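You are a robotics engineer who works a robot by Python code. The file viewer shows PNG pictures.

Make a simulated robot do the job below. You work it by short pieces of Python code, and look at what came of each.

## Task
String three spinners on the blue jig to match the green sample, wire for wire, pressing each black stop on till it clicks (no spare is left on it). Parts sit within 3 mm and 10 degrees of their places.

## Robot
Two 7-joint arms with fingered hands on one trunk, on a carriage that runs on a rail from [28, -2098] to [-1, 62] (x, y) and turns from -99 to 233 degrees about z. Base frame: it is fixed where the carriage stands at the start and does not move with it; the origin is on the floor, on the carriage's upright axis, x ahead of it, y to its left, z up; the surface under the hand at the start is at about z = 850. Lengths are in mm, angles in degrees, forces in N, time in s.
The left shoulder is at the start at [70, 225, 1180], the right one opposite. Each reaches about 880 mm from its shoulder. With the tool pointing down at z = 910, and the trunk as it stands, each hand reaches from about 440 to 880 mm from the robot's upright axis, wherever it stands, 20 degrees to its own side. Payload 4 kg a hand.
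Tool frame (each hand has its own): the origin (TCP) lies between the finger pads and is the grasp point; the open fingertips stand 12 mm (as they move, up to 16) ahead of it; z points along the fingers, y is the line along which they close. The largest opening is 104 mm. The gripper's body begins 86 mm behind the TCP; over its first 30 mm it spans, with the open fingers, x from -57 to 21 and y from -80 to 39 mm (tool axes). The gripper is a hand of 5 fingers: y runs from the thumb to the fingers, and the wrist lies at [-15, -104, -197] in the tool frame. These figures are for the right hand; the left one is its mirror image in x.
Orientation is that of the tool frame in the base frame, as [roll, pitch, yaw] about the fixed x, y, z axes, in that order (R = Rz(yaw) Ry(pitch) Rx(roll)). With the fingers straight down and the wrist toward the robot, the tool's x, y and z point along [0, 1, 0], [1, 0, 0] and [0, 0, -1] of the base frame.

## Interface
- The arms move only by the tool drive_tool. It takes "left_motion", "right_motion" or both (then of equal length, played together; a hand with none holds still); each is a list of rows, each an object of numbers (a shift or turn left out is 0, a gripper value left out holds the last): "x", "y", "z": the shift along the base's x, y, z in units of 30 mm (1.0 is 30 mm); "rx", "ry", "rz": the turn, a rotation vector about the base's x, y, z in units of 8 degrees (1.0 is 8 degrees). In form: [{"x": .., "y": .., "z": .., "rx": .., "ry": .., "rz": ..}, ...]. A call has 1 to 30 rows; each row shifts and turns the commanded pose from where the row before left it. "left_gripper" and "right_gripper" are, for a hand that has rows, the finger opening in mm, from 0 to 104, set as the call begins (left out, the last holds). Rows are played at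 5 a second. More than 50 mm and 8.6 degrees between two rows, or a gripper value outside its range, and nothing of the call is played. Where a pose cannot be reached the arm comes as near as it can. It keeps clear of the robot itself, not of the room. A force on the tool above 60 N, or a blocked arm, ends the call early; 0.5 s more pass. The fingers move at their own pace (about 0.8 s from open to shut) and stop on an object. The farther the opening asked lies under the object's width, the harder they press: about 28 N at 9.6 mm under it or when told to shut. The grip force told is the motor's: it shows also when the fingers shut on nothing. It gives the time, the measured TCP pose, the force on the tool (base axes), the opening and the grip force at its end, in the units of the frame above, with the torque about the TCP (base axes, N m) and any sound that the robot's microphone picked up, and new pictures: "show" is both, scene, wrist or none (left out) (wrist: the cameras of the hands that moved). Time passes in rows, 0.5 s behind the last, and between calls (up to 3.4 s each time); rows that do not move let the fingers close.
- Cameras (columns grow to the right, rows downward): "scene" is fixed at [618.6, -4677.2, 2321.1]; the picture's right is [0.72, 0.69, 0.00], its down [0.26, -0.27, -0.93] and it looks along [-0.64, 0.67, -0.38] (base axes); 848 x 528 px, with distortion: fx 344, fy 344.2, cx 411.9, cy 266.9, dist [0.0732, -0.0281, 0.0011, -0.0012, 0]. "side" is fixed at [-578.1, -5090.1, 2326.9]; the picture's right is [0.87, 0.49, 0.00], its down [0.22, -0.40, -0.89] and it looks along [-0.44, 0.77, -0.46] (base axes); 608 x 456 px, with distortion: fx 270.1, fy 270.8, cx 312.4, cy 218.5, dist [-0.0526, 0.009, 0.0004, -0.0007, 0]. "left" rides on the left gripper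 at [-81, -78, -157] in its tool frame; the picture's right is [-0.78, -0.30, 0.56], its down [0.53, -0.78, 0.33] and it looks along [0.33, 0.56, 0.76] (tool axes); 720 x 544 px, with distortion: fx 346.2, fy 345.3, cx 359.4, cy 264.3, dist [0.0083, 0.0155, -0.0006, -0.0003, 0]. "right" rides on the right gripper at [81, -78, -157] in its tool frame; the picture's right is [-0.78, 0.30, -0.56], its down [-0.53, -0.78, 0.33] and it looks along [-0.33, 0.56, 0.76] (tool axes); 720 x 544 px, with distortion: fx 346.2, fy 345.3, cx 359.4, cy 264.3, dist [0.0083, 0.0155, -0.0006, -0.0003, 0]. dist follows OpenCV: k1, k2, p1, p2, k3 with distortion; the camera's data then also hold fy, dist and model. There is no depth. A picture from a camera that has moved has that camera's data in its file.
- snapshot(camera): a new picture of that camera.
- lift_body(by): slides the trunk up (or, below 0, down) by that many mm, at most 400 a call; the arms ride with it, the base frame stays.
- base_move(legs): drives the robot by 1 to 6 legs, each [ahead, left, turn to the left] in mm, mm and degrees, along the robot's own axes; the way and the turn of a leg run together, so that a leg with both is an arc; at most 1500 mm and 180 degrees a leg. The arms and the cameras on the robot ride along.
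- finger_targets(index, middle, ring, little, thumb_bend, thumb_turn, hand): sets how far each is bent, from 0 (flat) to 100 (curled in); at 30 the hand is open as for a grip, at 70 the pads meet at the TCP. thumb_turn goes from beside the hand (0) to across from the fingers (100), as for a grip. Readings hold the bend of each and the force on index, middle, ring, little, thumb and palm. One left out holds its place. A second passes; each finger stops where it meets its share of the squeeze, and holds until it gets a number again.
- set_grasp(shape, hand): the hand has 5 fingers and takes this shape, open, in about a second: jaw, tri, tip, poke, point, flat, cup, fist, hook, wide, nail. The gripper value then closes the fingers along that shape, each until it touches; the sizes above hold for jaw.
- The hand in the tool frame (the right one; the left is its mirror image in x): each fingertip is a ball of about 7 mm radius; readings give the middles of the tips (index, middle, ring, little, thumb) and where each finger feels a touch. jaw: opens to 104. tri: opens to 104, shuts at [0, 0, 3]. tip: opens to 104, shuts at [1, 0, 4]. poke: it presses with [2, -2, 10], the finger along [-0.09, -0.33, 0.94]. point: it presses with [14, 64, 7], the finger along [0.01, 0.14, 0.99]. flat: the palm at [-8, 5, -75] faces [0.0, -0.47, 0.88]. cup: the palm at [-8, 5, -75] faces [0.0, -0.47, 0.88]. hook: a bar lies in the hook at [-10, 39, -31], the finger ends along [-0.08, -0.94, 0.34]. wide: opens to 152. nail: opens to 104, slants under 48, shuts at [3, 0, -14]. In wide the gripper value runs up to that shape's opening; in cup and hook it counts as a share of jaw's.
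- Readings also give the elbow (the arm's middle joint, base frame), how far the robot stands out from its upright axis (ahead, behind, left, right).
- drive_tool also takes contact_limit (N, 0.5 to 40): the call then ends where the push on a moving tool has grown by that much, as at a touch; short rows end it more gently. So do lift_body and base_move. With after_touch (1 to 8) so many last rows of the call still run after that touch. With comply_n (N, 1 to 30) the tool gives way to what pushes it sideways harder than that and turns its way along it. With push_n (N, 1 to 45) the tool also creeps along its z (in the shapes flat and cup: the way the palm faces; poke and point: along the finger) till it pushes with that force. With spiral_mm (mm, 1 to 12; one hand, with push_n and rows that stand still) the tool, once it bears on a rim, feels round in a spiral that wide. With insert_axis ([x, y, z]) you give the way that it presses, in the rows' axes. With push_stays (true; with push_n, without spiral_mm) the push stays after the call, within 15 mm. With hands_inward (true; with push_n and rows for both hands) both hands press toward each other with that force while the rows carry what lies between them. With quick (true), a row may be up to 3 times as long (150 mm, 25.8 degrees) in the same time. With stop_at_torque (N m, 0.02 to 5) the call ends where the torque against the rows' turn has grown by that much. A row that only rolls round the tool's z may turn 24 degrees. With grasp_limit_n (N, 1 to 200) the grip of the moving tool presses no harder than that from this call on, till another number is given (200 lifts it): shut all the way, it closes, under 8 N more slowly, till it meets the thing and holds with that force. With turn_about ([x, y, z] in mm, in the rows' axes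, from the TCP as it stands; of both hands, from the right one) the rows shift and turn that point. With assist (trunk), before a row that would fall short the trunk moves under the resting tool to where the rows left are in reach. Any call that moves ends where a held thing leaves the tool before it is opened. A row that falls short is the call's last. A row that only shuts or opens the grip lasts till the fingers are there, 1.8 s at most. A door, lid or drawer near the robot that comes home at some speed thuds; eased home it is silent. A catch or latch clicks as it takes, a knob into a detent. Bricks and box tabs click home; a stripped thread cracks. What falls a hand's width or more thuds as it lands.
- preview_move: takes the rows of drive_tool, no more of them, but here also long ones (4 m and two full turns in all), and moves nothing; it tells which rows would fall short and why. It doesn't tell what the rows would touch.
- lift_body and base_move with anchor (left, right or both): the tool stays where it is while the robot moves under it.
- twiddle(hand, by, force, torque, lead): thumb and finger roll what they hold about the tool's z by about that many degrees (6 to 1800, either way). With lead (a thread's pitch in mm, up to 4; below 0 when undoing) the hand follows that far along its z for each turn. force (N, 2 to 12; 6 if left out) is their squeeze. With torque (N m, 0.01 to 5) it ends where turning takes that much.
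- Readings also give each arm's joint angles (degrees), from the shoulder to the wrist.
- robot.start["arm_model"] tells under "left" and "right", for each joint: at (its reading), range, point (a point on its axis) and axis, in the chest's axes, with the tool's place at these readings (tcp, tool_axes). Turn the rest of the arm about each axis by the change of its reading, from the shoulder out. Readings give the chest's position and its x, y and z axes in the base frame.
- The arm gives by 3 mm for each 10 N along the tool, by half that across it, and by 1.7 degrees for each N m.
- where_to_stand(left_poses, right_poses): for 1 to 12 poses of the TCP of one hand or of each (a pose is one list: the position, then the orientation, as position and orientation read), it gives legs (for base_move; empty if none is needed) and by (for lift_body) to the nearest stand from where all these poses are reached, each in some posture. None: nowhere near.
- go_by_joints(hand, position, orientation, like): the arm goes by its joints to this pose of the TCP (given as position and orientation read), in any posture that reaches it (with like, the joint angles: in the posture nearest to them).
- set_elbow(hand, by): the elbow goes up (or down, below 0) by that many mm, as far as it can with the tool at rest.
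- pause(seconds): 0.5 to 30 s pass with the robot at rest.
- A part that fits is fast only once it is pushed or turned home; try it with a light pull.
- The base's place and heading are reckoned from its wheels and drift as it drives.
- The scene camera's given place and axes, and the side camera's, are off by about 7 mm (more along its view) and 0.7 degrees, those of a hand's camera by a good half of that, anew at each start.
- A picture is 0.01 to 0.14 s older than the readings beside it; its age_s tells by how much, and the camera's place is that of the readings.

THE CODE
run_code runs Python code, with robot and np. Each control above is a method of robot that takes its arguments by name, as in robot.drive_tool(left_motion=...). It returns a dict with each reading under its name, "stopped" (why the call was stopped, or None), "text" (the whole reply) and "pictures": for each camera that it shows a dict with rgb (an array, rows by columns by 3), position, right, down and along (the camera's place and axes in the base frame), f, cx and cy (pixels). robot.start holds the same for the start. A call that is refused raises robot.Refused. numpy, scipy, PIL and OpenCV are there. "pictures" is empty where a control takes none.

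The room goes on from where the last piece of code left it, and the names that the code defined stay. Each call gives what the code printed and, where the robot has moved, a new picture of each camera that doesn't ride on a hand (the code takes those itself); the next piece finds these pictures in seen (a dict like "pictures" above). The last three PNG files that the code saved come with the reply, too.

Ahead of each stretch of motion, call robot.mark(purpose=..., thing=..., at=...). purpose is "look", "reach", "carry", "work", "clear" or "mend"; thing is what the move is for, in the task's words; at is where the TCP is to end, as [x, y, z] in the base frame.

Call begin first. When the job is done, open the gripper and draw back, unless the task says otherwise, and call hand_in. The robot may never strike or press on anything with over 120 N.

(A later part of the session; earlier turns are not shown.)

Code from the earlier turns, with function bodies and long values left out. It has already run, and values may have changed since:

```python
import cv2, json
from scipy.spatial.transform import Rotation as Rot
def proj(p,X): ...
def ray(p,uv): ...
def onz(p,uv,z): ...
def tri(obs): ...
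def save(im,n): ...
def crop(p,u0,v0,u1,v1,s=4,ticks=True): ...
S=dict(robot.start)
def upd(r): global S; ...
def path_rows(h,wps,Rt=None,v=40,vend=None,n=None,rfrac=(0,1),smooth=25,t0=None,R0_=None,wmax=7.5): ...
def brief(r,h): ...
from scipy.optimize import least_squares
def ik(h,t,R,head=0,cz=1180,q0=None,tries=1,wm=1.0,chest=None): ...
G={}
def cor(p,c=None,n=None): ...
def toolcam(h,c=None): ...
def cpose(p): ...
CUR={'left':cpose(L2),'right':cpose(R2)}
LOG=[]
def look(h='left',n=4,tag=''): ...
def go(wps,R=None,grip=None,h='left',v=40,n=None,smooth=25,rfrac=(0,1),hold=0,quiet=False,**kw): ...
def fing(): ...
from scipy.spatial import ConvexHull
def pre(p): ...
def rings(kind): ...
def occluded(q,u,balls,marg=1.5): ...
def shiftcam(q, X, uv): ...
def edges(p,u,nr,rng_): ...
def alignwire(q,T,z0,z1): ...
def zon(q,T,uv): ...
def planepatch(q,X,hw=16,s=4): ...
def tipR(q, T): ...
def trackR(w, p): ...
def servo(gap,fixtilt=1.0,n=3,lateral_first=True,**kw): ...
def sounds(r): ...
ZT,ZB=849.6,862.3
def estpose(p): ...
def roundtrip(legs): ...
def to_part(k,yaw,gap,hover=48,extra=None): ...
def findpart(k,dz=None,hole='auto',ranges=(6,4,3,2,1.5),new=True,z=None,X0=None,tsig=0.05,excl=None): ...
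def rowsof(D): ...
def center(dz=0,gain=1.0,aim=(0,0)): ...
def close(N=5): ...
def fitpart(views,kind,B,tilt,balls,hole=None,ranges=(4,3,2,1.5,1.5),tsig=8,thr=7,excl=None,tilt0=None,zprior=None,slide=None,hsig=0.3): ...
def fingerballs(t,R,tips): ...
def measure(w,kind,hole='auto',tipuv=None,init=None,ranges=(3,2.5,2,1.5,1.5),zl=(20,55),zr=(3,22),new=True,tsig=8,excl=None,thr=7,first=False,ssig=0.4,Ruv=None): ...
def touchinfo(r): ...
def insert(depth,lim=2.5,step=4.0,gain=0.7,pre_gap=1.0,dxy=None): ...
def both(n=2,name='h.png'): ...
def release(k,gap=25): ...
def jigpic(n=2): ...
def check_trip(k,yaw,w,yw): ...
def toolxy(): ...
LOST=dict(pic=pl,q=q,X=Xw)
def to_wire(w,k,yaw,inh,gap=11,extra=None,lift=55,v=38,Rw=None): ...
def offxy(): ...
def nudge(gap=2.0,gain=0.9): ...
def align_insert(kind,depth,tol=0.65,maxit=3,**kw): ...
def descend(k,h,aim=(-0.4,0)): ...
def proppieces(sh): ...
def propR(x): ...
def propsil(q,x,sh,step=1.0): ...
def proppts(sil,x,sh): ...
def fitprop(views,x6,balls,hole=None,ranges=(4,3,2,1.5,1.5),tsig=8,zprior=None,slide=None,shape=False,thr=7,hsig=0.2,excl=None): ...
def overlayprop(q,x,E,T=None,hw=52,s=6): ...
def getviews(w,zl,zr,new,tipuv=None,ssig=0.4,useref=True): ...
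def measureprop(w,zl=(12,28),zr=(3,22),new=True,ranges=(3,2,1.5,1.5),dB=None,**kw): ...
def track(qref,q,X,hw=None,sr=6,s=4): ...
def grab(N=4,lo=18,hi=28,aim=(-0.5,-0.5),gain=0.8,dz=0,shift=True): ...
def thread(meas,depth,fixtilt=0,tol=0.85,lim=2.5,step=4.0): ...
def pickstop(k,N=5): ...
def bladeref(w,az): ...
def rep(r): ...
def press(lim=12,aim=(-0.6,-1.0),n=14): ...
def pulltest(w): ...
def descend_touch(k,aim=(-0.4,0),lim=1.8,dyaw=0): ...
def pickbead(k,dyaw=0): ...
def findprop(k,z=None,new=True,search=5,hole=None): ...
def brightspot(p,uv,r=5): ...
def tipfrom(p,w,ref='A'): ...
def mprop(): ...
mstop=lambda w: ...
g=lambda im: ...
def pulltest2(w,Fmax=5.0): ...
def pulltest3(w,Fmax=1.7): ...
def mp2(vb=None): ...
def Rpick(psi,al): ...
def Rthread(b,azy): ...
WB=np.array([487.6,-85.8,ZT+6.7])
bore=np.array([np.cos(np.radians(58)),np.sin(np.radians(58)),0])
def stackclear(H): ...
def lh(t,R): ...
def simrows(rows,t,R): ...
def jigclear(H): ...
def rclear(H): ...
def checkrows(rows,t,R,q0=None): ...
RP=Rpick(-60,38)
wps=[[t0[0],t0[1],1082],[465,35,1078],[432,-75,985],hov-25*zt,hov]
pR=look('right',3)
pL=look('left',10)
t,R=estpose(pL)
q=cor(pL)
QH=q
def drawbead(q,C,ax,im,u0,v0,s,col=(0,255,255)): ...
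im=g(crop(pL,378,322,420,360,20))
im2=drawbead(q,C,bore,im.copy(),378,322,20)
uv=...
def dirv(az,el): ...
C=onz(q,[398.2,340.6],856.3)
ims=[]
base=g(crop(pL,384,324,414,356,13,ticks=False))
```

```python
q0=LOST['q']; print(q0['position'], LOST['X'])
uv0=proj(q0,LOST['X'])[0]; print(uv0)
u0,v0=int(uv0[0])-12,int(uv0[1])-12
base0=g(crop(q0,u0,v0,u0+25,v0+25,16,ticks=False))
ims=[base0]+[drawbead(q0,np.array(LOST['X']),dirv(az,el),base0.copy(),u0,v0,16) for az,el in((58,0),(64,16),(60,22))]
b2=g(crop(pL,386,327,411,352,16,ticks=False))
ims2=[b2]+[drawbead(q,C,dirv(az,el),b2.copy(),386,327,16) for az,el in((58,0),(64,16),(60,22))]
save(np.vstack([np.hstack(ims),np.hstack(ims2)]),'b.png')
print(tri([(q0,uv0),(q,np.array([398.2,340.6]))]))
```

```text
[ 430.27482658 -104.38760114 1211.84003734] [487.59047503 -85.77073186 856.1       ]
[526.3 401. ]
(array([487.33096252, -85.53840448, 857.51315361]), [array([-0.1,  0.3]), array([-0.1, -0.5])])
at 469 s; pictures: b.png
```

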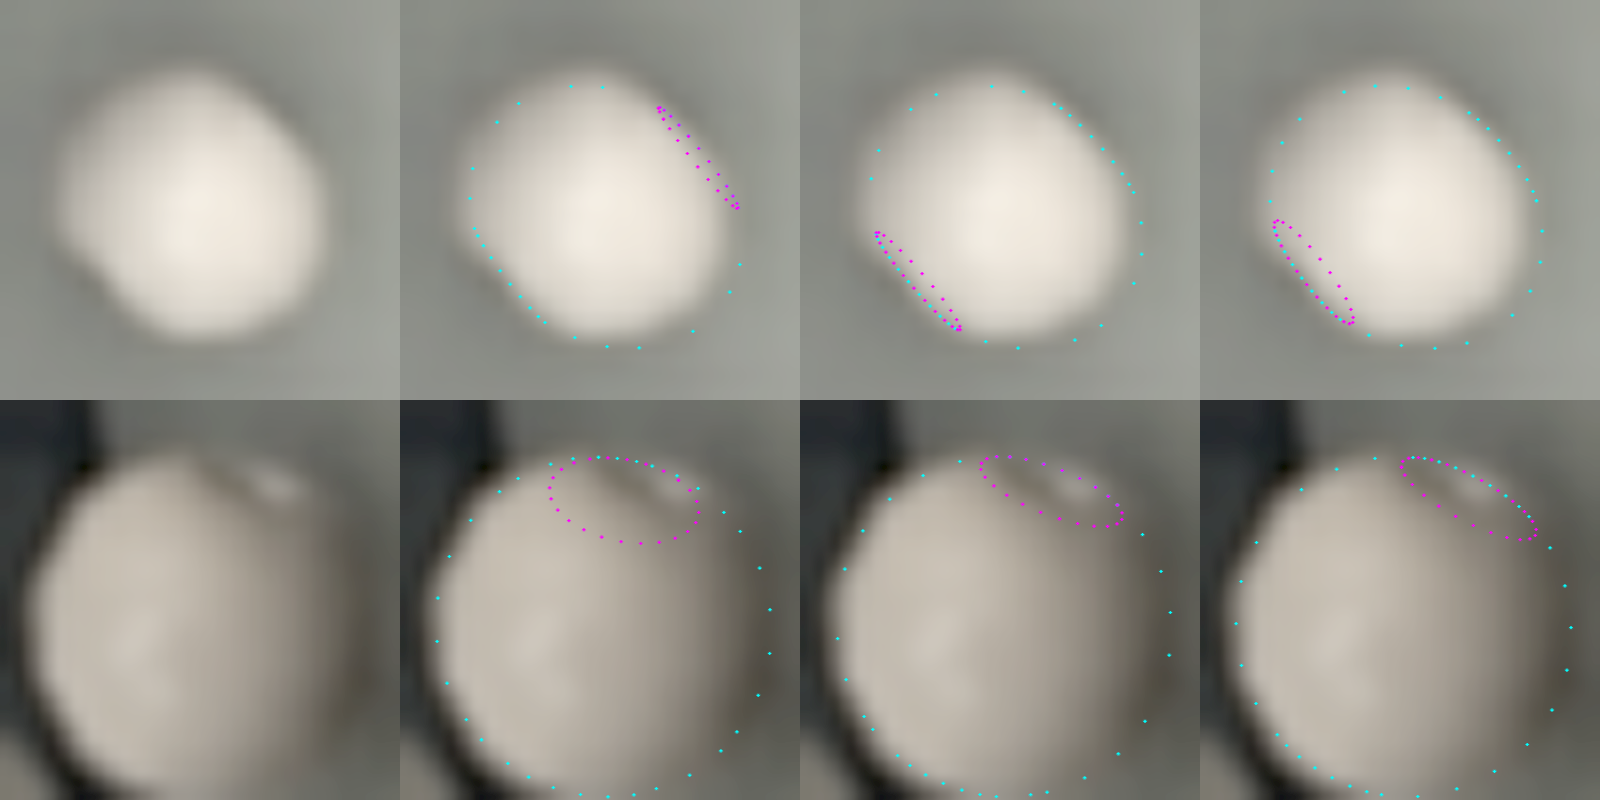

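```python
bore=dirv(65,19); WB2=np.array([487.4,-85.3,857.5]); TA=G['tipA']
def bladeclear(H,az=94,z=1011):
    e=np.array([np.cos(np.radians(az)),np.sin(np.radians(az)),0]); n=np.array([-e[1],e[0],0]); best=1e9
    pts=[np.r_[TA[:2],z]+s*e+w*n+[0,0,dz] for s in np.linspace(-24,24,13) for w in(-5,0,5) for dz in (-2,2)]
    pts=np.array(pts); return (np.linalg.norm(H[:,None,:3]-pts[None],axis=2)-H[:,None,3]).min()
qn=np.array(S['left_joint angles'])
for psi,al in [(-60,38),(-58,45),(-58,50),(-58,55),(-55,50)]:
    Rp=Rpick(psi,al); ct=np.array([0,-0.3,3.5])+Rp.inv().apply([0,0,-0.6]); tp=WB2-Rp.apply(ct); H=lh(tp,Rp); qq,e,m,el=ik('left',tp,Rp,head=-12,q0=qn)
    b=Rp.inv().apply(bore)
    print(psi,al,'b',b.round(2),'jig',round(jigclear(H),1),'table',round((H[2:,2]-H[2:,3]).min()-ZT),'right',round(rclear(H)),'ik',round(e,1),round(m),qq.round(),roundtrip([(tp-20*Rp.apply([0,0,1]),Rp),(tp,Rp)]))
    for azy in (-60,-45,-30,-15):
        Rt=Rthread(b,azy); tt=TA+[0,0,-3]-Rt.apply(ct); H=lh(tt,Rt); q2,e,m,el=ik('left',tt,Rt,head=-12,q0=qq)
        cam=tt+Rt.apply(toolcam('left')['position']); v=cam-TA
        print('    azy',azy,'blade',round(bladeclear(H),1),'stack',stackclear(H)[1:],'low',round((H[:,2]-H[:,3]).min()),'ik',round(e,1),round(m),q2.round(),'cam az/el',round(np.degrees(np.arctan2(v[1],v[0]))),round(np.degrees(np.arcsin(v[2]/np.linalg.norm(v)))),'rot',round(np.degrees((Rt*Rp.inv()).magnitude())))
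```

```text
-60 38 b [ 0.81 -0.54  0.22] jig 1.0 table 12 right 46 ik 0.0 26 [  83.   19. -113.  118.   20.  -82.   55.] every row is in reach
    azy -60 blade -0.1 stack [ 60. 152.] low 959 ik 0.0 29 [ 66.  51. -81.  67.   0.  86. 130.] cam az/el 75 16 rot 116
    azy -45 blade 0.4 stack [ 63. 154.] low 959 ik 0.0 47 [ 71.  62. -92.  82.  12.  68. 119.] cam az/el 90 16 rot 112
    azy -30 blade 0.3 stack [ 66. 157.] low 959 ik 0.0 41 [  79.   70. -106.   95.   28.   53.  104.] cam az/el 105 16 rot 110
    azy -15 blade 3.7 stack [ 70. 161.] low 959 ik 0.0 36 [ 65.  77. -92. 108.  42.  37.  86.] cam az/el 120 16 rot 109
-58 45 b [ 0.79 -0.51  0.33] jig 0.4 table 10 right 50 ik 0.0 25 [  83.   14. -116.  117.   18.  -90.   56.] every row is in reach
    azy -60 blade 2.8 stack [ 60. 151.] low 984 ik 0.0 36 [  84.   55. -106.   73.   10.   79.  120.] cam az/el 80 22 rot 116
    azy -45 blade 3.1 stack [ 63. 154.] low 984 ik 0.0 50 [ 77.  65. -97.  87.  10.  60. 119.] cam az/el 95 22 rot 112
    azy -30 blade 3.4 stack [ 66. 157.] low 984 ik 0.0 43 [  79.   73. -102.  101.   22.   43.  106.] cam az/el 110 22 rot 110
    azy -15 blade 5.4 stack [ 70. 161.] low 984 ik 0.0 31 [ 62.  80. -85. 113.  40.  26.  85.] cam az/el 125 22 rot 109
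-58 50 b [ 0.76 -0.51  0.4 ] jig 0.4 table 9 right 54 ik 0.0 20 [  81.   12. -116.  116.   14.  -95.   54.] every row is in reach
    azy -60 blade 2.9 stack [ 60. 151.] low 998 ik 0.0 35 [  89.   57. -112.   77.   11.   75.  116.] cam az/el 84 24 rot 116
    azy -45 blade 3.4 stack [ 63. 154.] low 998 ik 0.0 39 [  86.   67. -108.   91.   13.   56.  114.] cam az/el 99 24 rot 112
    azy -30 blade 4.4 stack [ 66. 157.] low 998 ik 0.0 40 [ 71.  76. -91. 104.  14.  37. 110.] cam az/el 114 24 rot 110
    azy -15 blade 5.5 stack [ 70. 161.] low 998 ik 0.0 27 [ 58.  81. -79. 117.  41.  20.  83.] cam az/el 129 24 rot 109
-58 55 b [ 0.72 -0.51  0.46] jig 0.4 table 7 right 59 ik 0.0 16 [  77.   11. -115.  114.    9.  -99.   50.] every row is in reach
    azy -60 blade 2.9 stack [ 60. 151.] low 1012 ik 0.0 39 [  88.   60. -108.   81.    6.   70.  117.] cam az/el 89 27 rot 116
    azy -45 blade 3.4 stack [ 63. 154.] low 1012 ik 0.0 47 [  82.   70. -100.   94.    6.   51.  117.] cam az/el 104 27 rot 112
    azy -30 blade 4.5 stack [ 66. 157.] low 1012 ik 0.0 36 [ 64.  77. -81. 108.   7.  31. 115.] cam az/el 119 27 rot 110
    azy -15 blade 5.5 stack [ 70. 161.] low 1012 ik 0.0 24 [ 56.  82. -75. 120.  45.  13.  77.] cam az/el 134 27 rot 109
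-55 50 b [ 0.78 -0.47  0.42] jig -0.3 table 9 right 52 ik 0.0 18 [  82.   10. -117.  114.   17.  -97.   57.] every row is in reach
    azy -60 blade 3.7 stack [ 60. 151.] low 1006 ik 0.0 35 [  90.   57. -112.   78.    9.   73.  119.] cam az/el 84 27 rot 115
    azy -45 blade 4.1 stack [ 63. 154.] low 1006 ik 0.0 48 [ 76.  68. -93.  92.   2.  54. 124.] cam az/el 99 27 rot 112
    azy -30 blade 5.2 stack [ 66. 157.] low 1006 ik 0.0 39 [ 73.  76. -92. 105.  11.  35. 116.] cam az/el 114 27 rot 110
    azy -15 blade 6.3 stack [ 70. 161.] low 1006 ik 0.0 27 [ 61.  82. -82. 117.  37.  17.  88.] cam az/el 129 27 rot 109
at 469 s; pictures: scene, side
```

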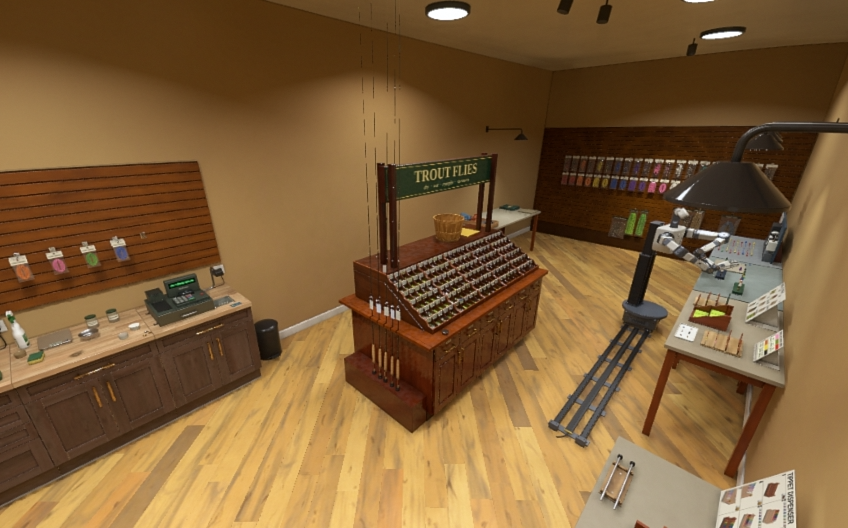

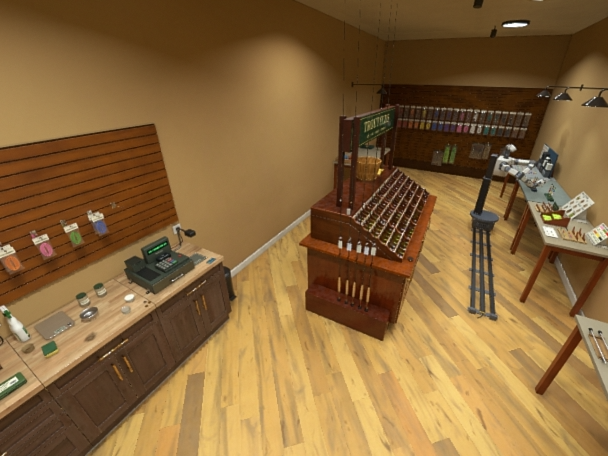

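```python
RP=Rpick(-60,45); FC=np.array([-0.5,-0.3,4.2])
t,R=estpose(pL); 
end=np.array([WB2[0],WB2[1],851.0+7.5+3.5])-RP.apply(FC)-RP.apply([0,0.4,0]); print(end)
rows=path_rows('left',[end+[-9,-5.2,14],end],RP,n=6,smooth=8,t0=t,R0_=R,rfrac=(0,0.75))
rows+=rowsof([[0,0,-0.8]]*9)
for tt,RR in simrows(rows,t,R)[:7]: H=lh(tt,RR); print(tt.round(1),round(jigclear(H),1))
r=upd(robot.drive_tool(left_motion=rows,left_gripper=19,contact_limit=1.5)); brief(r,'left'); print(touchinfo(r),r.get('left_touch')); fing()
pL=look('left',8); print(estpose(pL)[0],cpose(pL)[0])
save(g(crop(pL,320,275,420,375,9)),'b.png')
```

```text
[485.08422199 -86.521545   865.32340187]
[465.9 -99.5 891.5] 23.1
[470.2 -96.2 886.4] 17.3
[475.4 -92.4 879.9] 11.1
[480.3 -89.3 872.7] 6.0
[483.5 -87.4 867.8] 2.9
[485.1 -86.5 865.3] 1.3
[485.1 -86.5 864.5] 1.3
left t 473.0 stop stopped in row 14 (left hand): the force on the tool changed by as much as was asked; the commanded pose now lies on the row's line, as far along as the tool got pos [485.9, -85.0, 861.4] ori [179.5, -44.9, 30.4] F [-0.4, -0.5, -0.1] gap 18.3 gripF 0.0
([], "stopped in row 14 (left hand): the force on the tool changed by as much as was asked; the commanded pose now lies on the row's line, as far along as the tool got") None
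tips [-0.6, 16.2, 4.9] [-0.1, -18.3, 2.7] fF [0.3, 0.0, 0.1, 0.0, 0.1, 0.1] gap 18.3 gripF 0.0 F [-0.4, -0.5, -0.1]
[485.27863583 -85.6762296  861.12564168] [484.65727167 -86.3524592  860.85128337]
at 473 s; pictures: scene, side, b.png
```

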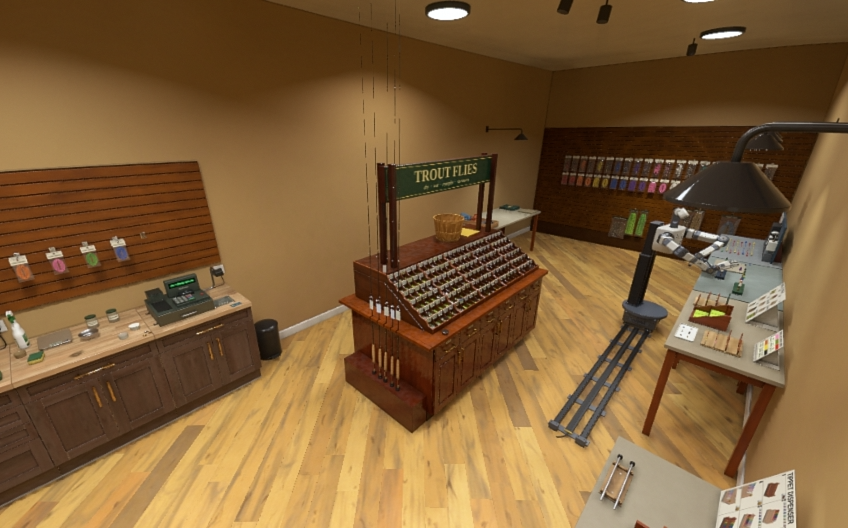

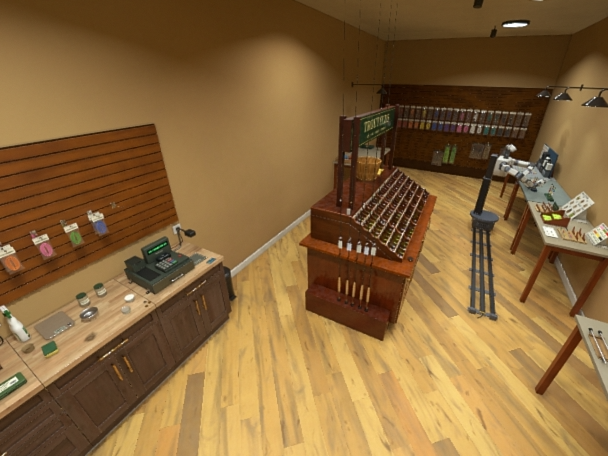

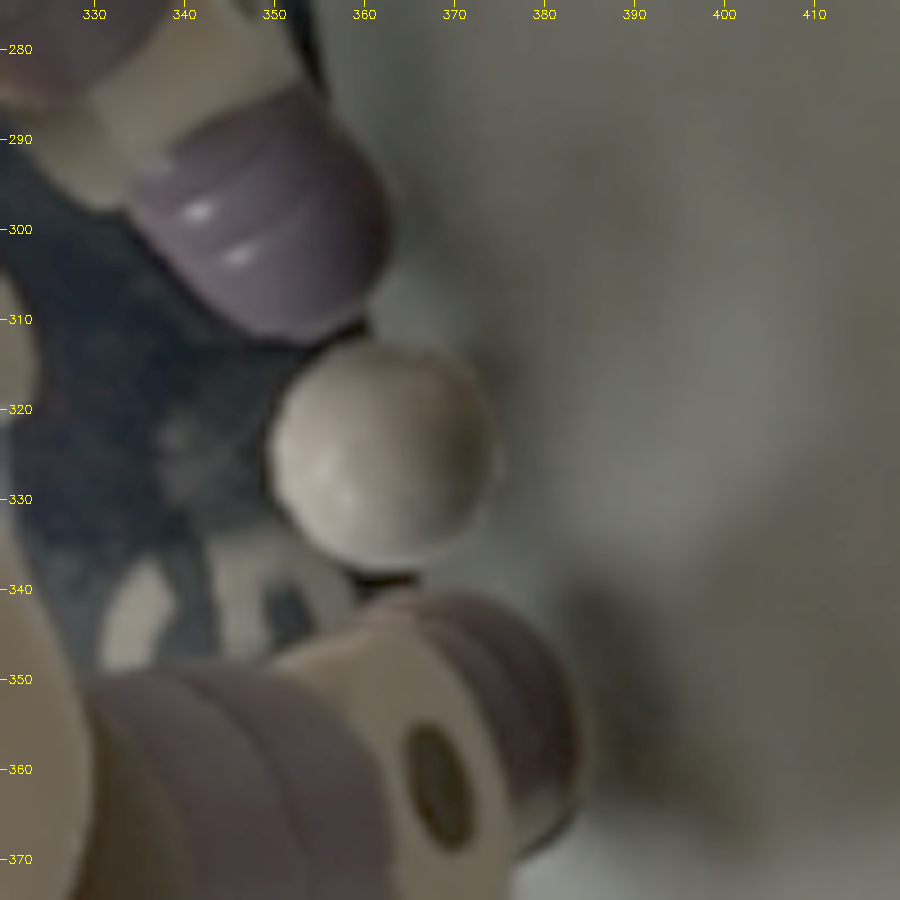

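```python
def fitball(q,C,ax,balls=None,ranges=(2.5,1.5,1.2),thr=6,free=True,dil=0.0):
    # centre of a bead with known bore direction, from one view
    ax=np.array(ax)/np.linalg.norm(ax); Ra=Rot.align_vectors([ax],[[0,0,1]])[0]; Pb=Ra.apply(rings('bead')-[0,0,6]); pre(q); C=np.array(C,float); v=(C-q['position']); d0=np.linalg.norm(v); v/=d0
    for rg in ranges:
        uv=proj(q,Pb+C); iv=ConvexHull(uv).vertices; iv=np.r_[iv,iv[0]]
        s=np.r_[0,np.cumsum(np.linalg.norm(np.diff(uv[iv],axis=0),axis=1))]; ss=np.arange(0,s[-1],0.9)
        P3=np.stack([np.interp(ss,s,Pb[iv][:,i]) for i in range(3)],1); u=proj(q,P3+C)
        tg=np.roll(u,-1,0)-np.roll(u,1,0); tg/=np.linalg.norm(tg,axis=1)[:,None]; nr=np.stack([tg[:,1],-tg[:,0]],1)
        if ((u-u.mean(0))*nr).sum()<0: nr=-nr
        off,st=edges(q,u,nr,rg); ok=st>thr
        if balls is not None: ok&=~occluded(q,u,balls)
        e=(u+off[:,None]*nr)[ok]
        f=lambda x:np.r_[(((proj(q,P3[ok]+x)-e)*nr[ok]).sum(1)+dil)/0.4,((x-q['position'])@v-d0)/(20 if free else 0.05)]
        C=least_squares(f,C,loss='soft_l1').x
    return C,e,u
t,R=estpose(pL); q=cor(pL); q['position']=t+R.apply(toolcam('left')['position']); QF=q; TF=(t,R)
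C0=onz(q,[362,325.3],857.5)
C,e,u=fitball(q,C0,bore); print('C0',C0.round(1),'C',C.round(1),'tool',R.inv().apply(C-t).round(1),len(e),len(u))
uvc=proj(q,C)[0]; print(uvc)
Ch,eh,uh=fitball(QH,WB2,bore); print('hover',Ch.round(1),proj(QH,Ch))
print('tri hover',tri([(q,uvc),(QH,proj(QH,Ch)[0])])); print('tri top',tri([(q,uvc),(q0,uv0)]))
d=ray(q,uvc)
for s in np.arange(190,202,2.): X=q['position']+s*d; print(s,X.round(1),R.inv().apply(X-t).round(1))
im=g(crop(pL,342,305,382,345,20))
for a in e: cv2.circle(im,tuple((((a-[342,305]+.5)*20-.5)).round().astype(int)),2,(255,0,255),-1)
save(drawbead(q,C,bore,im,342,305,20),'b.png')
```

```text
C0 [487.9 -84.  857.5] C [485.5 -84.4 858. ] tool [-1.6 -1.1  2.8] 84 87
[362.34886279 324.86400069]
hover [481.8 -85.8 860.1] [[398.73058586 340.71310047]]
tri hover (array([486.91187733, -84.69814827, 857.45679449]), [array([ 0. , -0.9]), array([-0. ,  0.7])])
tri top (array([487.33291979, -85.02649698, 857.40610714]), [array([-0.2, -1.5]), array([-0.3,  0.9])])
190.0 [485.5 -84.4 858. ] [-1.6 -1.1  2.8]
192.0 [487.4 -84.2 857.4] [-0.8 -0.3  4.4]
194.0 [489.3 -84.1 856.8] [0.  0.6 6.1]
196.0 [491.2 -83.9 856.3] [0.8 1.4 7.7]
198.0 [493.1 -83.8 855.7] [1.7 2.2 9.3]
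200.0 [495.  -83.6 855.1] [ 2.5  3.  10.9]
at 473 s; pictures: b.png
```

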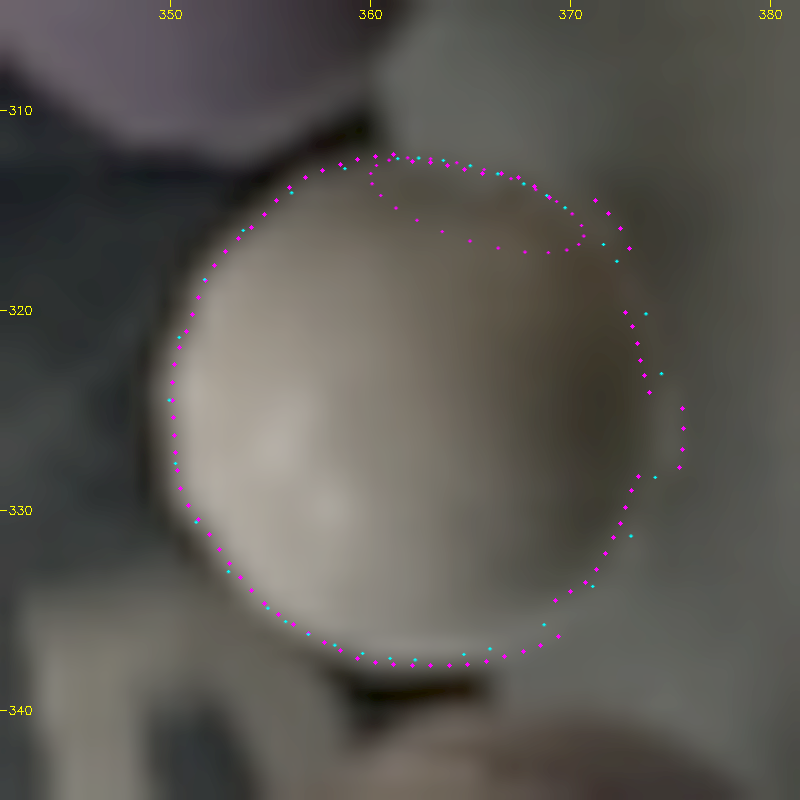

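```python
pb=pL
r=upd(robot.drive_tool(left_motion=rowsof([[0,0,-0.4]]+[[0,0,0]]*4),left_gripper=0,grasp_limit_n=3)); fing(); print('touch',r.get('left_touch'),'t',r['clock'])
pL=look('left',8); t,R=estpose(pL); CUR['left']=(t,R); q=cor(pL); q['position']=t+R.apply(toolcam('left')['position'])
C,e,u=fitball(q,t+R.apply([-0.8,-0.3,4.4]),bore,balls=fingerballs(t,R,S['left_fingertips']),free=False); print('C',C.round(1),'tool',R.inv().apply(C-t).round(2),len(e),len(u),proj(q,C))
save(g(np.hstack([crop(pb,332,295,392,355,13),crop(pL,332,295,392,355,13)])),'b.png')
```

```text
tips [-0.8, 11.6, 3.2] [-0.1, -13.0, 2.5] fF [3.0, 0.0, 0.0, 0.0, 2.5, 0.0] gap 9.4 gripF 2.9 F [-0.7, -0.6, 0.6]
touch [[-1.6, 7.2, 6.0], None, None, None, [-1.2, -7.1, 6.3]] t 474.5
C [487.3 -83.4 857.3] tool [-0.83 -1.1   4.82] 41 87 [[363.238478   326.33553412]]
at 475 s; pictures: scene, side, b.png
```

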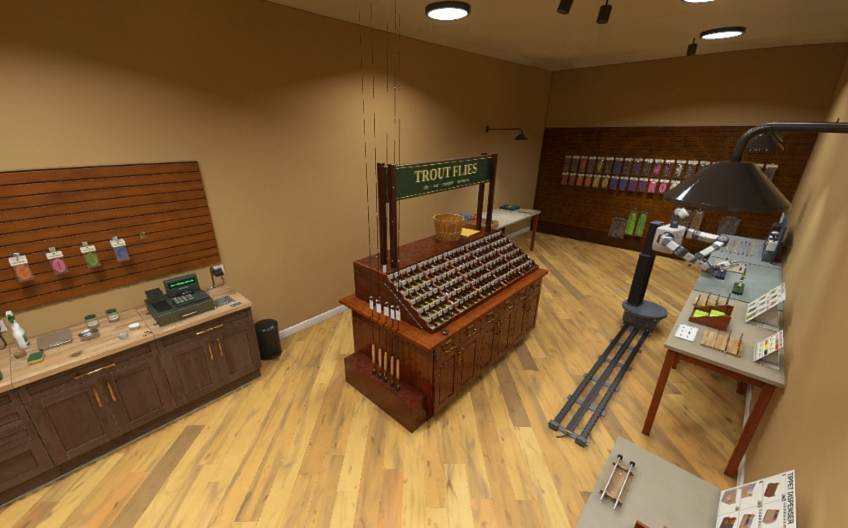

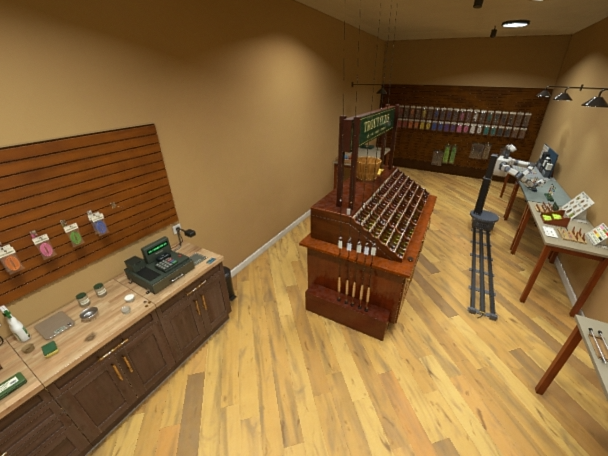

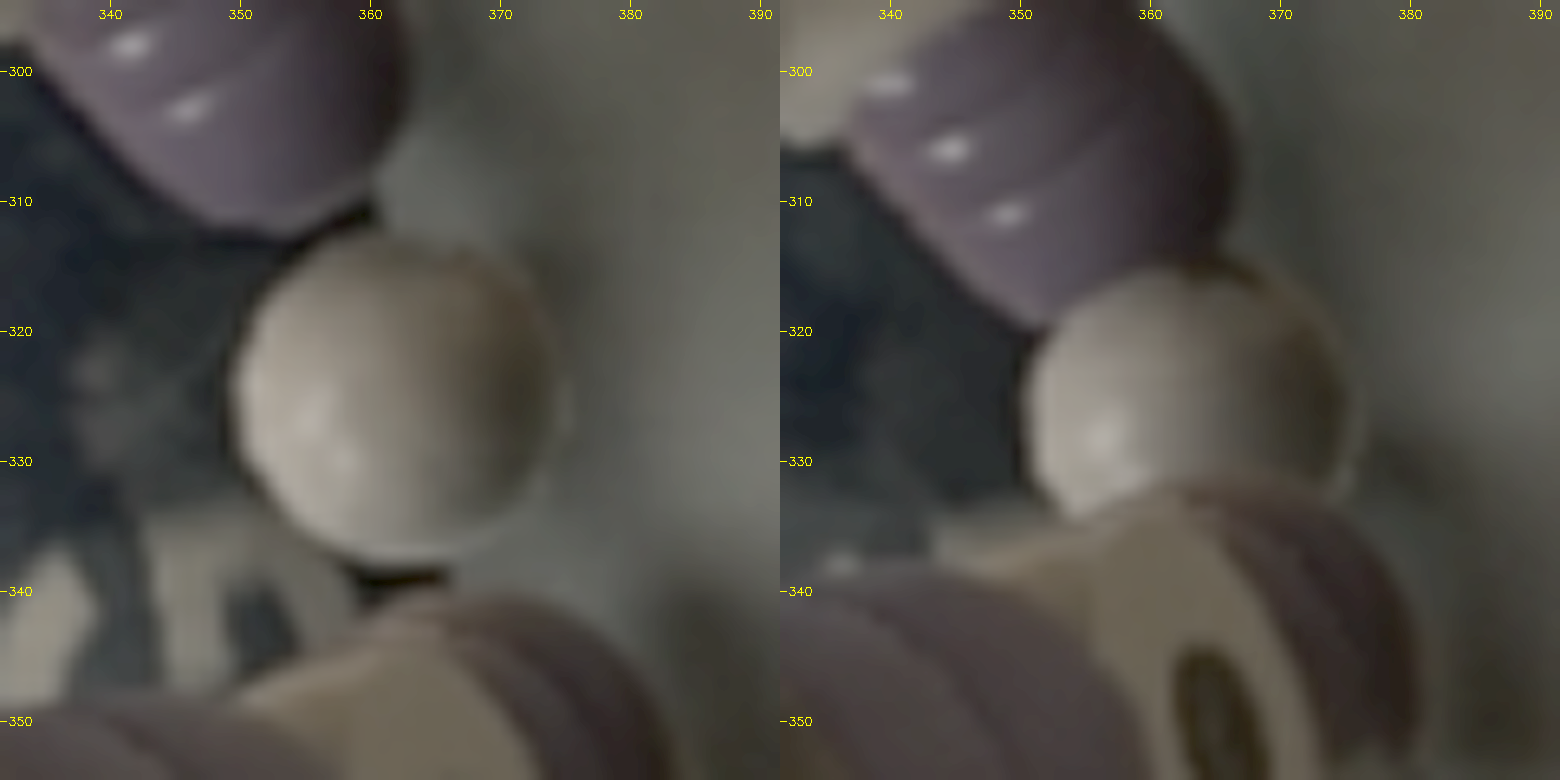

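```python
import re
print(len(LOG)); 
for i,tx in enumerate(LOG):
    ls=[l for l in re.split(r'\n|; ',tx) if 'touch' in l and 'left' in l]
    cl=re.search(r'clock[^\d]*([\d.]+)',tx)
    if ls: print(i,cl.group(1) if cl else '',ls[0][:200])
print(LOG[-1][:2500])
```

```text
63
2 19.8 left_touch: [[-1.3, 18.0, 3.2], -, -, -, [1.1, 2.0, 3.9]]
3 28.2 left_touch: [[-1.2, 17.9, 4.1], -, -, -, [-0.5, 2.9, 3.3]]
4 29.3 left_touch: [[-1.1, 18.4, 3.6], -, -, -, [0.6, 3.8, 2.8]]
6 47.0 left_touch: [[-2.0, 4.6, 5.3], -, -, -, [0.4, -6.4, 5.5]]
7 47.9 left_touch: [[-2.5, 4.9, 4.8], -, -, -, [-0.2, -6.0, 4.8]]
11 78.1 left_touch: [[-0.5, 4.5, 5.8], -, -, -, [0.0, -6.1, 4.9]]
12 81.6 left_touch: [[-1.3, 4.3, 6.1], -, -, -, [0.7, -6.5, 5.3]]
13 82.5 left_touch: [[-1.4, 4.7, 6.2], -, -, -, [0.3, -5.7, 5.1]]
15 97.1 left_touch: [[-0.1, 4.9, 4.2], -, -, -, [-0.5, -7.6, 2.7]]
16 98.0 left_touch: [[0.3, 5.4, 4.1], -, -, -, [-0.5, -8.0, 2.8]]
18 114.6 left_touch: [[-0.9, 2.4, 4.0], -, -, -, [-1.0, -5.6, 2.9]]
19 115.6 left_touch: [[-0.8, 2.1, 3.9], -, -, -, [-1.3, -4.6, 2.9]]
21 133.0 left_touch: [[-0.7, 4.2, 5.5], -, -, -, [-0.7, -6.3, 4.1]]
22 134.0 left_touch: [[-1.4, 4.3, 4.9], -, -, -, [-0.8, -5.8, 4.7]]
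24 148.4 left_touch: [[-0.4, 7.1, 4.5], -, -, -, [0.3, -4.9, 2.8]]
25 149.4 left_touch: [[-0.6, 7.1, 3.2], -, -, -, [0.3, -4.8, 3.0]]
27 179.5 left_touch: [[-0.8, 5.4, 5.3], -, -, -, [1.1, -9.0, 3.4]]
28 180.5 left_touch: [[-0.9, 5.9, 4.7], -, -, -, [0.8, -9.0, 3.9]]
30 194.2 left_touch: [[-1.9, 7.6, 4.9], -, -, -, [0.0, -5.0, 3.1]]
31 195.1 left_touch: [[-2.8, 7.0, 4.7], -, -, -, [0.4, -5.6, 4.1]]
33 210.8 left_touch: [[-0.6, 6.9, 3.9], -, -, -, [-1.0, -4.4, 2.7]]
34 211.7 left_touch: [[-1.1, 6.4, 4.2], -, -, -, [-0.4, -4.9, 2.8]]
36 228.4 left_touch: [[-0.7, 5.6, 4.5], -, -, -, [-0.3, -5.9, 4.5]]
37 229.4 left_touch: [[-0.9, 5.7, 4.7], -, -, -, [0.2, -6.1, 4.1]]
39 245.2 left_touch: [[-0.7, 1.4, 3.7], -, -, -, [-1.2, -5.0, 3.1]]
41 263.6 left_touch: [[-0.7, 5.8, 4.7], -, -, -, [-2.3, -5.6, 4.9]]
42 264.6 left_touch: [[-0.9, 6.3, 4.6], -, -, -, [-1.9, -6.4, 3.9]]
44 280.6 left_touch: [[-1.2, 6.7, 3.1], -, -, -, [-0.9, -5.0, 2.2]]
45 281.6 left_touch: [[-0.7, 7.5, 2.6], -, -, -, [-0.8, -4.7, 2.5]]
48 378.1 left_touch: [[0.7, 6.9, 4.6], -, -, -, [-0.6, -8.4, 3.8]]
49 379.1 left_touch: [[-0.2, 6.2, 4.2], -, -, -, [-0.9, -8.6, 3.5]]
51 399.0 left_touch: [[0.4, 4.7, 5.6], -, -, -, [-0.8, -6.8, 3.1]]
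52 405.0 left_touch: [[0.6, 3.9, 5.0], -, -, -, [-0.2, -7.6, 3.7]]
55 431.7 left_touch: [[-0.7, 6.3, 4.7], -, -, -, [-0.2, -5.1, 4.2]]
56 432.6 left_touch: [[-0.7, 6.0, 5.7], -, -, -, [0.0, -4.9, 4.9]]
58 445.7 left_touch: [[-1.0, 5.9, 5.2], -, -, -, [0.3, -5.9, 3.9]]
59 446.6 left_touch: [[-0.8, 5.8, 5.2], -, -, -, [0.6, -6.5, 3.5]]
61 459.8 left_touch: [[-1.2, 2.8, 3.5], -, -, -, [0.6, -3.6, 3.3]]
clock: 469.2
left_position: [464.2, -101.8, 894.4]
left_orientation: [-179.6, -38.0, 29.7]
left_contact_force: [0.5, 0.1, 0.2]
left_ft_torque: [0.0, -0.02, 0.0]
left_finger_gap: 20.4
left_finger_force: 0.0
left_shape: tip
left_bend: [61.0, 93.0, 95.0, 96.0, 62.0, 100.0]
left_finger forces: [0.1, 0.0, 0.0, 0.0, 0.1, 0.0]
left_fingertips: [[0.2, 18.2, 3.7], [8.3, -4.3, -47.7], [24.9, -6.8, -55.3], [35.8, -8.2, -61.7], [0.2, -18.8, 3.0]]
left_joint angles: [93.2, 12.7, -116.6, 121.1, 28.9, -83.6, 62.8]
left_elbow: [455.3, 191.9, 1190.5]
right_position: [577.3, -180.8, 1027.1]
right_orientation: [109.1, -35.7, 144.7]
right_contact_force: [0.0, -0.8, 0.4]
right_ft_torque: [-0.03, 0.0, -0.01]
right_finger_gap: 103.4
right_finger_force: 0.1
right_shape: jaw
right_bend: [30.0, 30.0, 30.0, 30.0, 30.0, 97.0]
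right_finger forces: [0.1, 0.1, 0.0, 0.0, 0.0, 0.0]
right_fingertips: [[5.7, 57.1, 3.1], [-11.5, 59.3, 3.7], [-27.7, 58.9, -0.2], [-42.6, 57.4, -19.4], [-0.7, -59.8, 2.0]]
right_joint angles: [86.8, 45.4, -119.3, 94.1, -102.4, -46.1, -136.5]
right_elbow: [218.2, -512.1, 1159.0]
left joints allow a turn about the tool's z of: [190.0, -40.0]
trunk travel left (down, up): [-676.0, 264.0]
robot x, y, heading: [3.3, 0.0, -11.9]
stands out: [678.0, 228.0, 356.0, 2289.0]
chest position: [-0.4, 0.5, 1181.2]
chest axes: [[0.9783, -0.2074, -0.0001], [0.2074, 0.9783, -0.0001], [0.0002, 0.0001, 1.0]]
at 475 s; pictures: none, as the robot has not moved
```

```python
pb=pL
r=upd(robot.drive_tool(left_motion=rowsof([[-0.3,0,1.5],[-0.5,0,2]]))); fing(); print('touch',r.get('left_touch'),'t',r['clock'])
def inhand(p,b,c0):
    t,R=estpose(p); q=cor(p); q['position']=t+R.apply(toolcam('left')['position'])
    C,e,u=fitball(q,t+R.apply(c0),R.apply(b),balls=fingerballs(t,R,S['left_fingertips']),free=False); c=R.inv().apply(C-t); print('tool',c.round(2),len(e),len(u),proj(q,C).round(2)); return c
BT=RP.inv().apply(bore)
p1=look('left',8); c1=inhand(p1,BT,[-0.8,-1,4.8]); 
r=upd(robot.pause(seconds=1.0)); fing(); print('touch',r.get('left_touch'),'t',r['clock'])
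p2=look('left',8); c2=inhand(p2,BT,[-0.8,-1,4.8])
save(g(np.hstack([crop(pp,337,300,387,350,10) for pp in (pb,p1,p2)])),'b.png')
```

```text
tips [-1.4, 7.4, 3.9] [-0.2, -7.1, 2.7] fF [0.0, 0.0, 0.0, 0.0, 0.1, 0.0] gap 0.0 gripF 1.3 F [-0.3, 0.1, 0.0]
touch None t 475.7
tool [-0.91  0.42  4.15] 9 86 [[361.83 323.62]]
tips [-2.4, 2.4, 4.1] [0.2, -8.4, 4.2] fF [0.0, 0.0, 0.0, 0.1, 0.0, 0.1] gap 0.0 gripF 3.0 F [1.1, 0.4, 0.6]
touch None t 476.8
tool [-1.84  2.84  3.41] 23 86 [[361.06 318.7 ]]
at 478 s; pictures: scene, side, b.png
```

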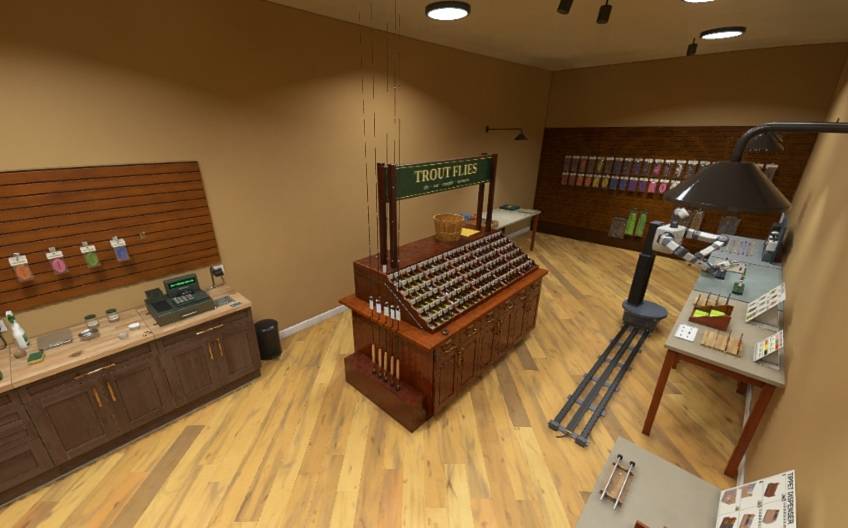

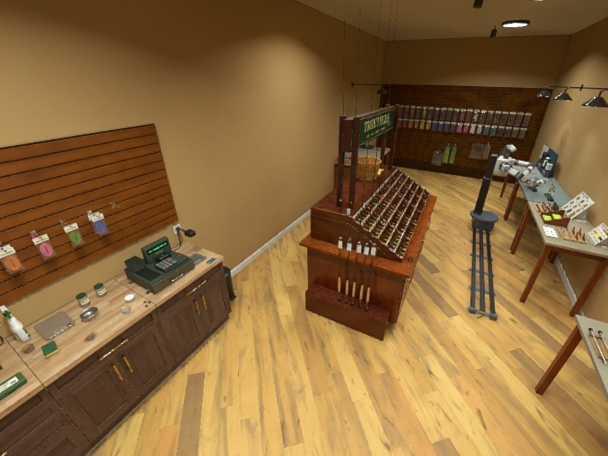

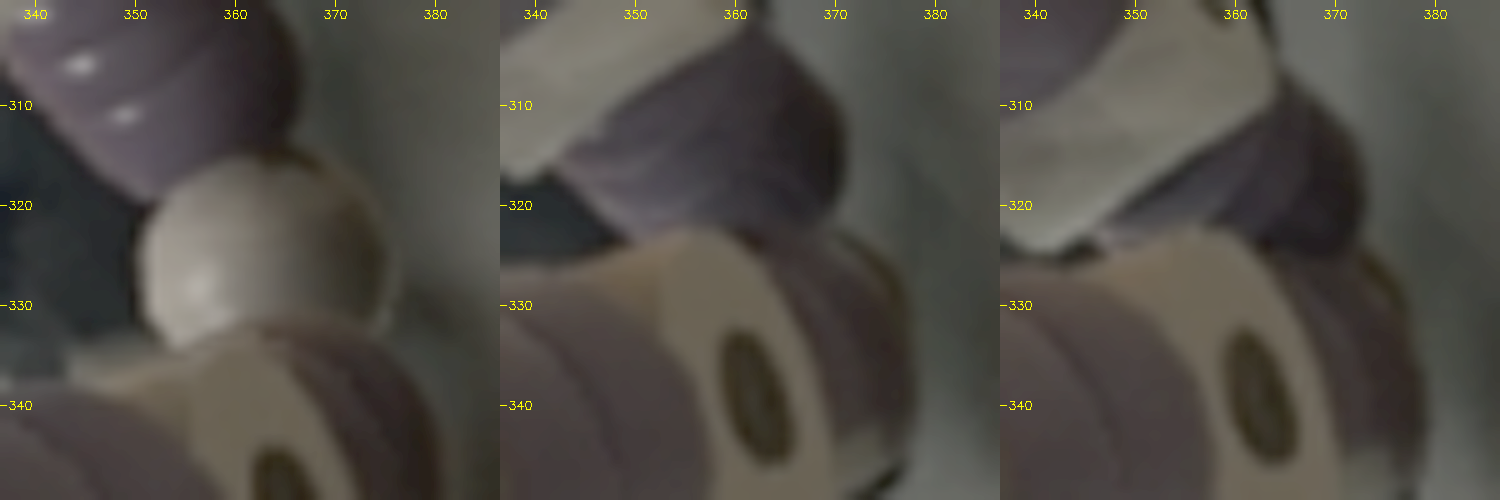

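```python
pL=look('left',6); pR=look('right',3)
save(np.hstack([g(pL['rgb']),pR['rgb']]),'a.png')
save(g(crop(pL,300,240,460,420,5)),'b.png')
```

```text
at 482 s; pictures: a.png, b.png
```

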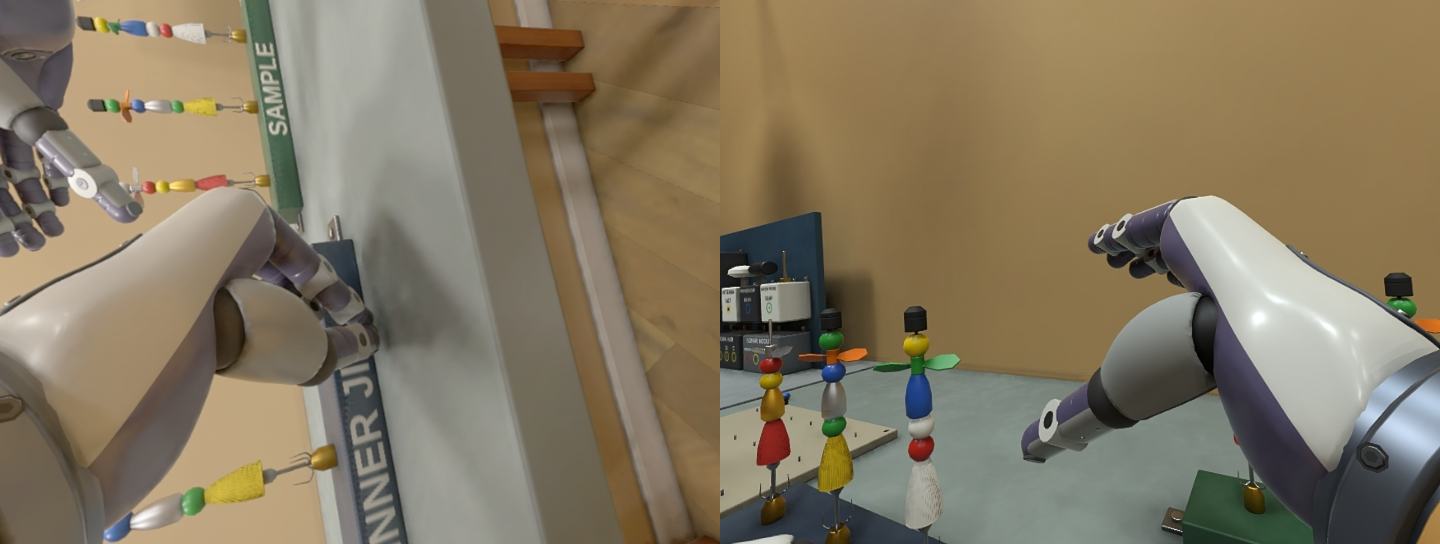

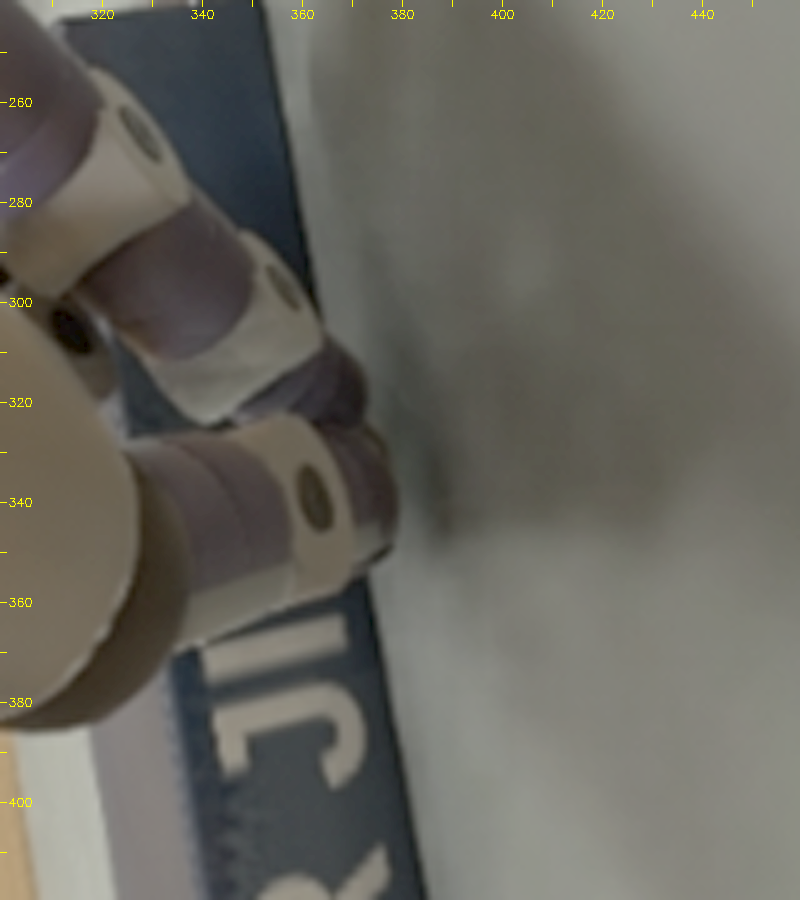

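```python
t,R=estpose(pL); CUR['left']=(t,R)
robot.mark(purpose='mend',thing='white bead',at=[490.,-84.,861.])
r=upd(robot.drive_tool(left_motion=rowsof([[-3,-1.7,3.5],[-4,-2.3,4.5],[-2,-1.2,2]]),left_gripper=19)); fing(); brief(r,'left')
pL=look('left',10); print(estpose(pL)[0])
save(g(crop(pL,320,275,420,375,9)),'b.png')
```

```text
tips [-0.3, 16.4, 4.2] [-0.2, -17.5, 3.4] fF [0.0, 0.0, 0.0, 0.0, 0.0, 0.0] gap 19.1 gripF 0.1 F [0.4, 0.2, -0.1]
left t 482.8 stop None pos [474.8, -91.7, 876.0] ori [179.5, -44.9, 30.4] F [0.4, 0.2, -0.1] gap 19.1 gripF 0.1
[475.39824758 -91.34785871 875.09433274]
at 483 s; pictures: scene, side, b.png
```

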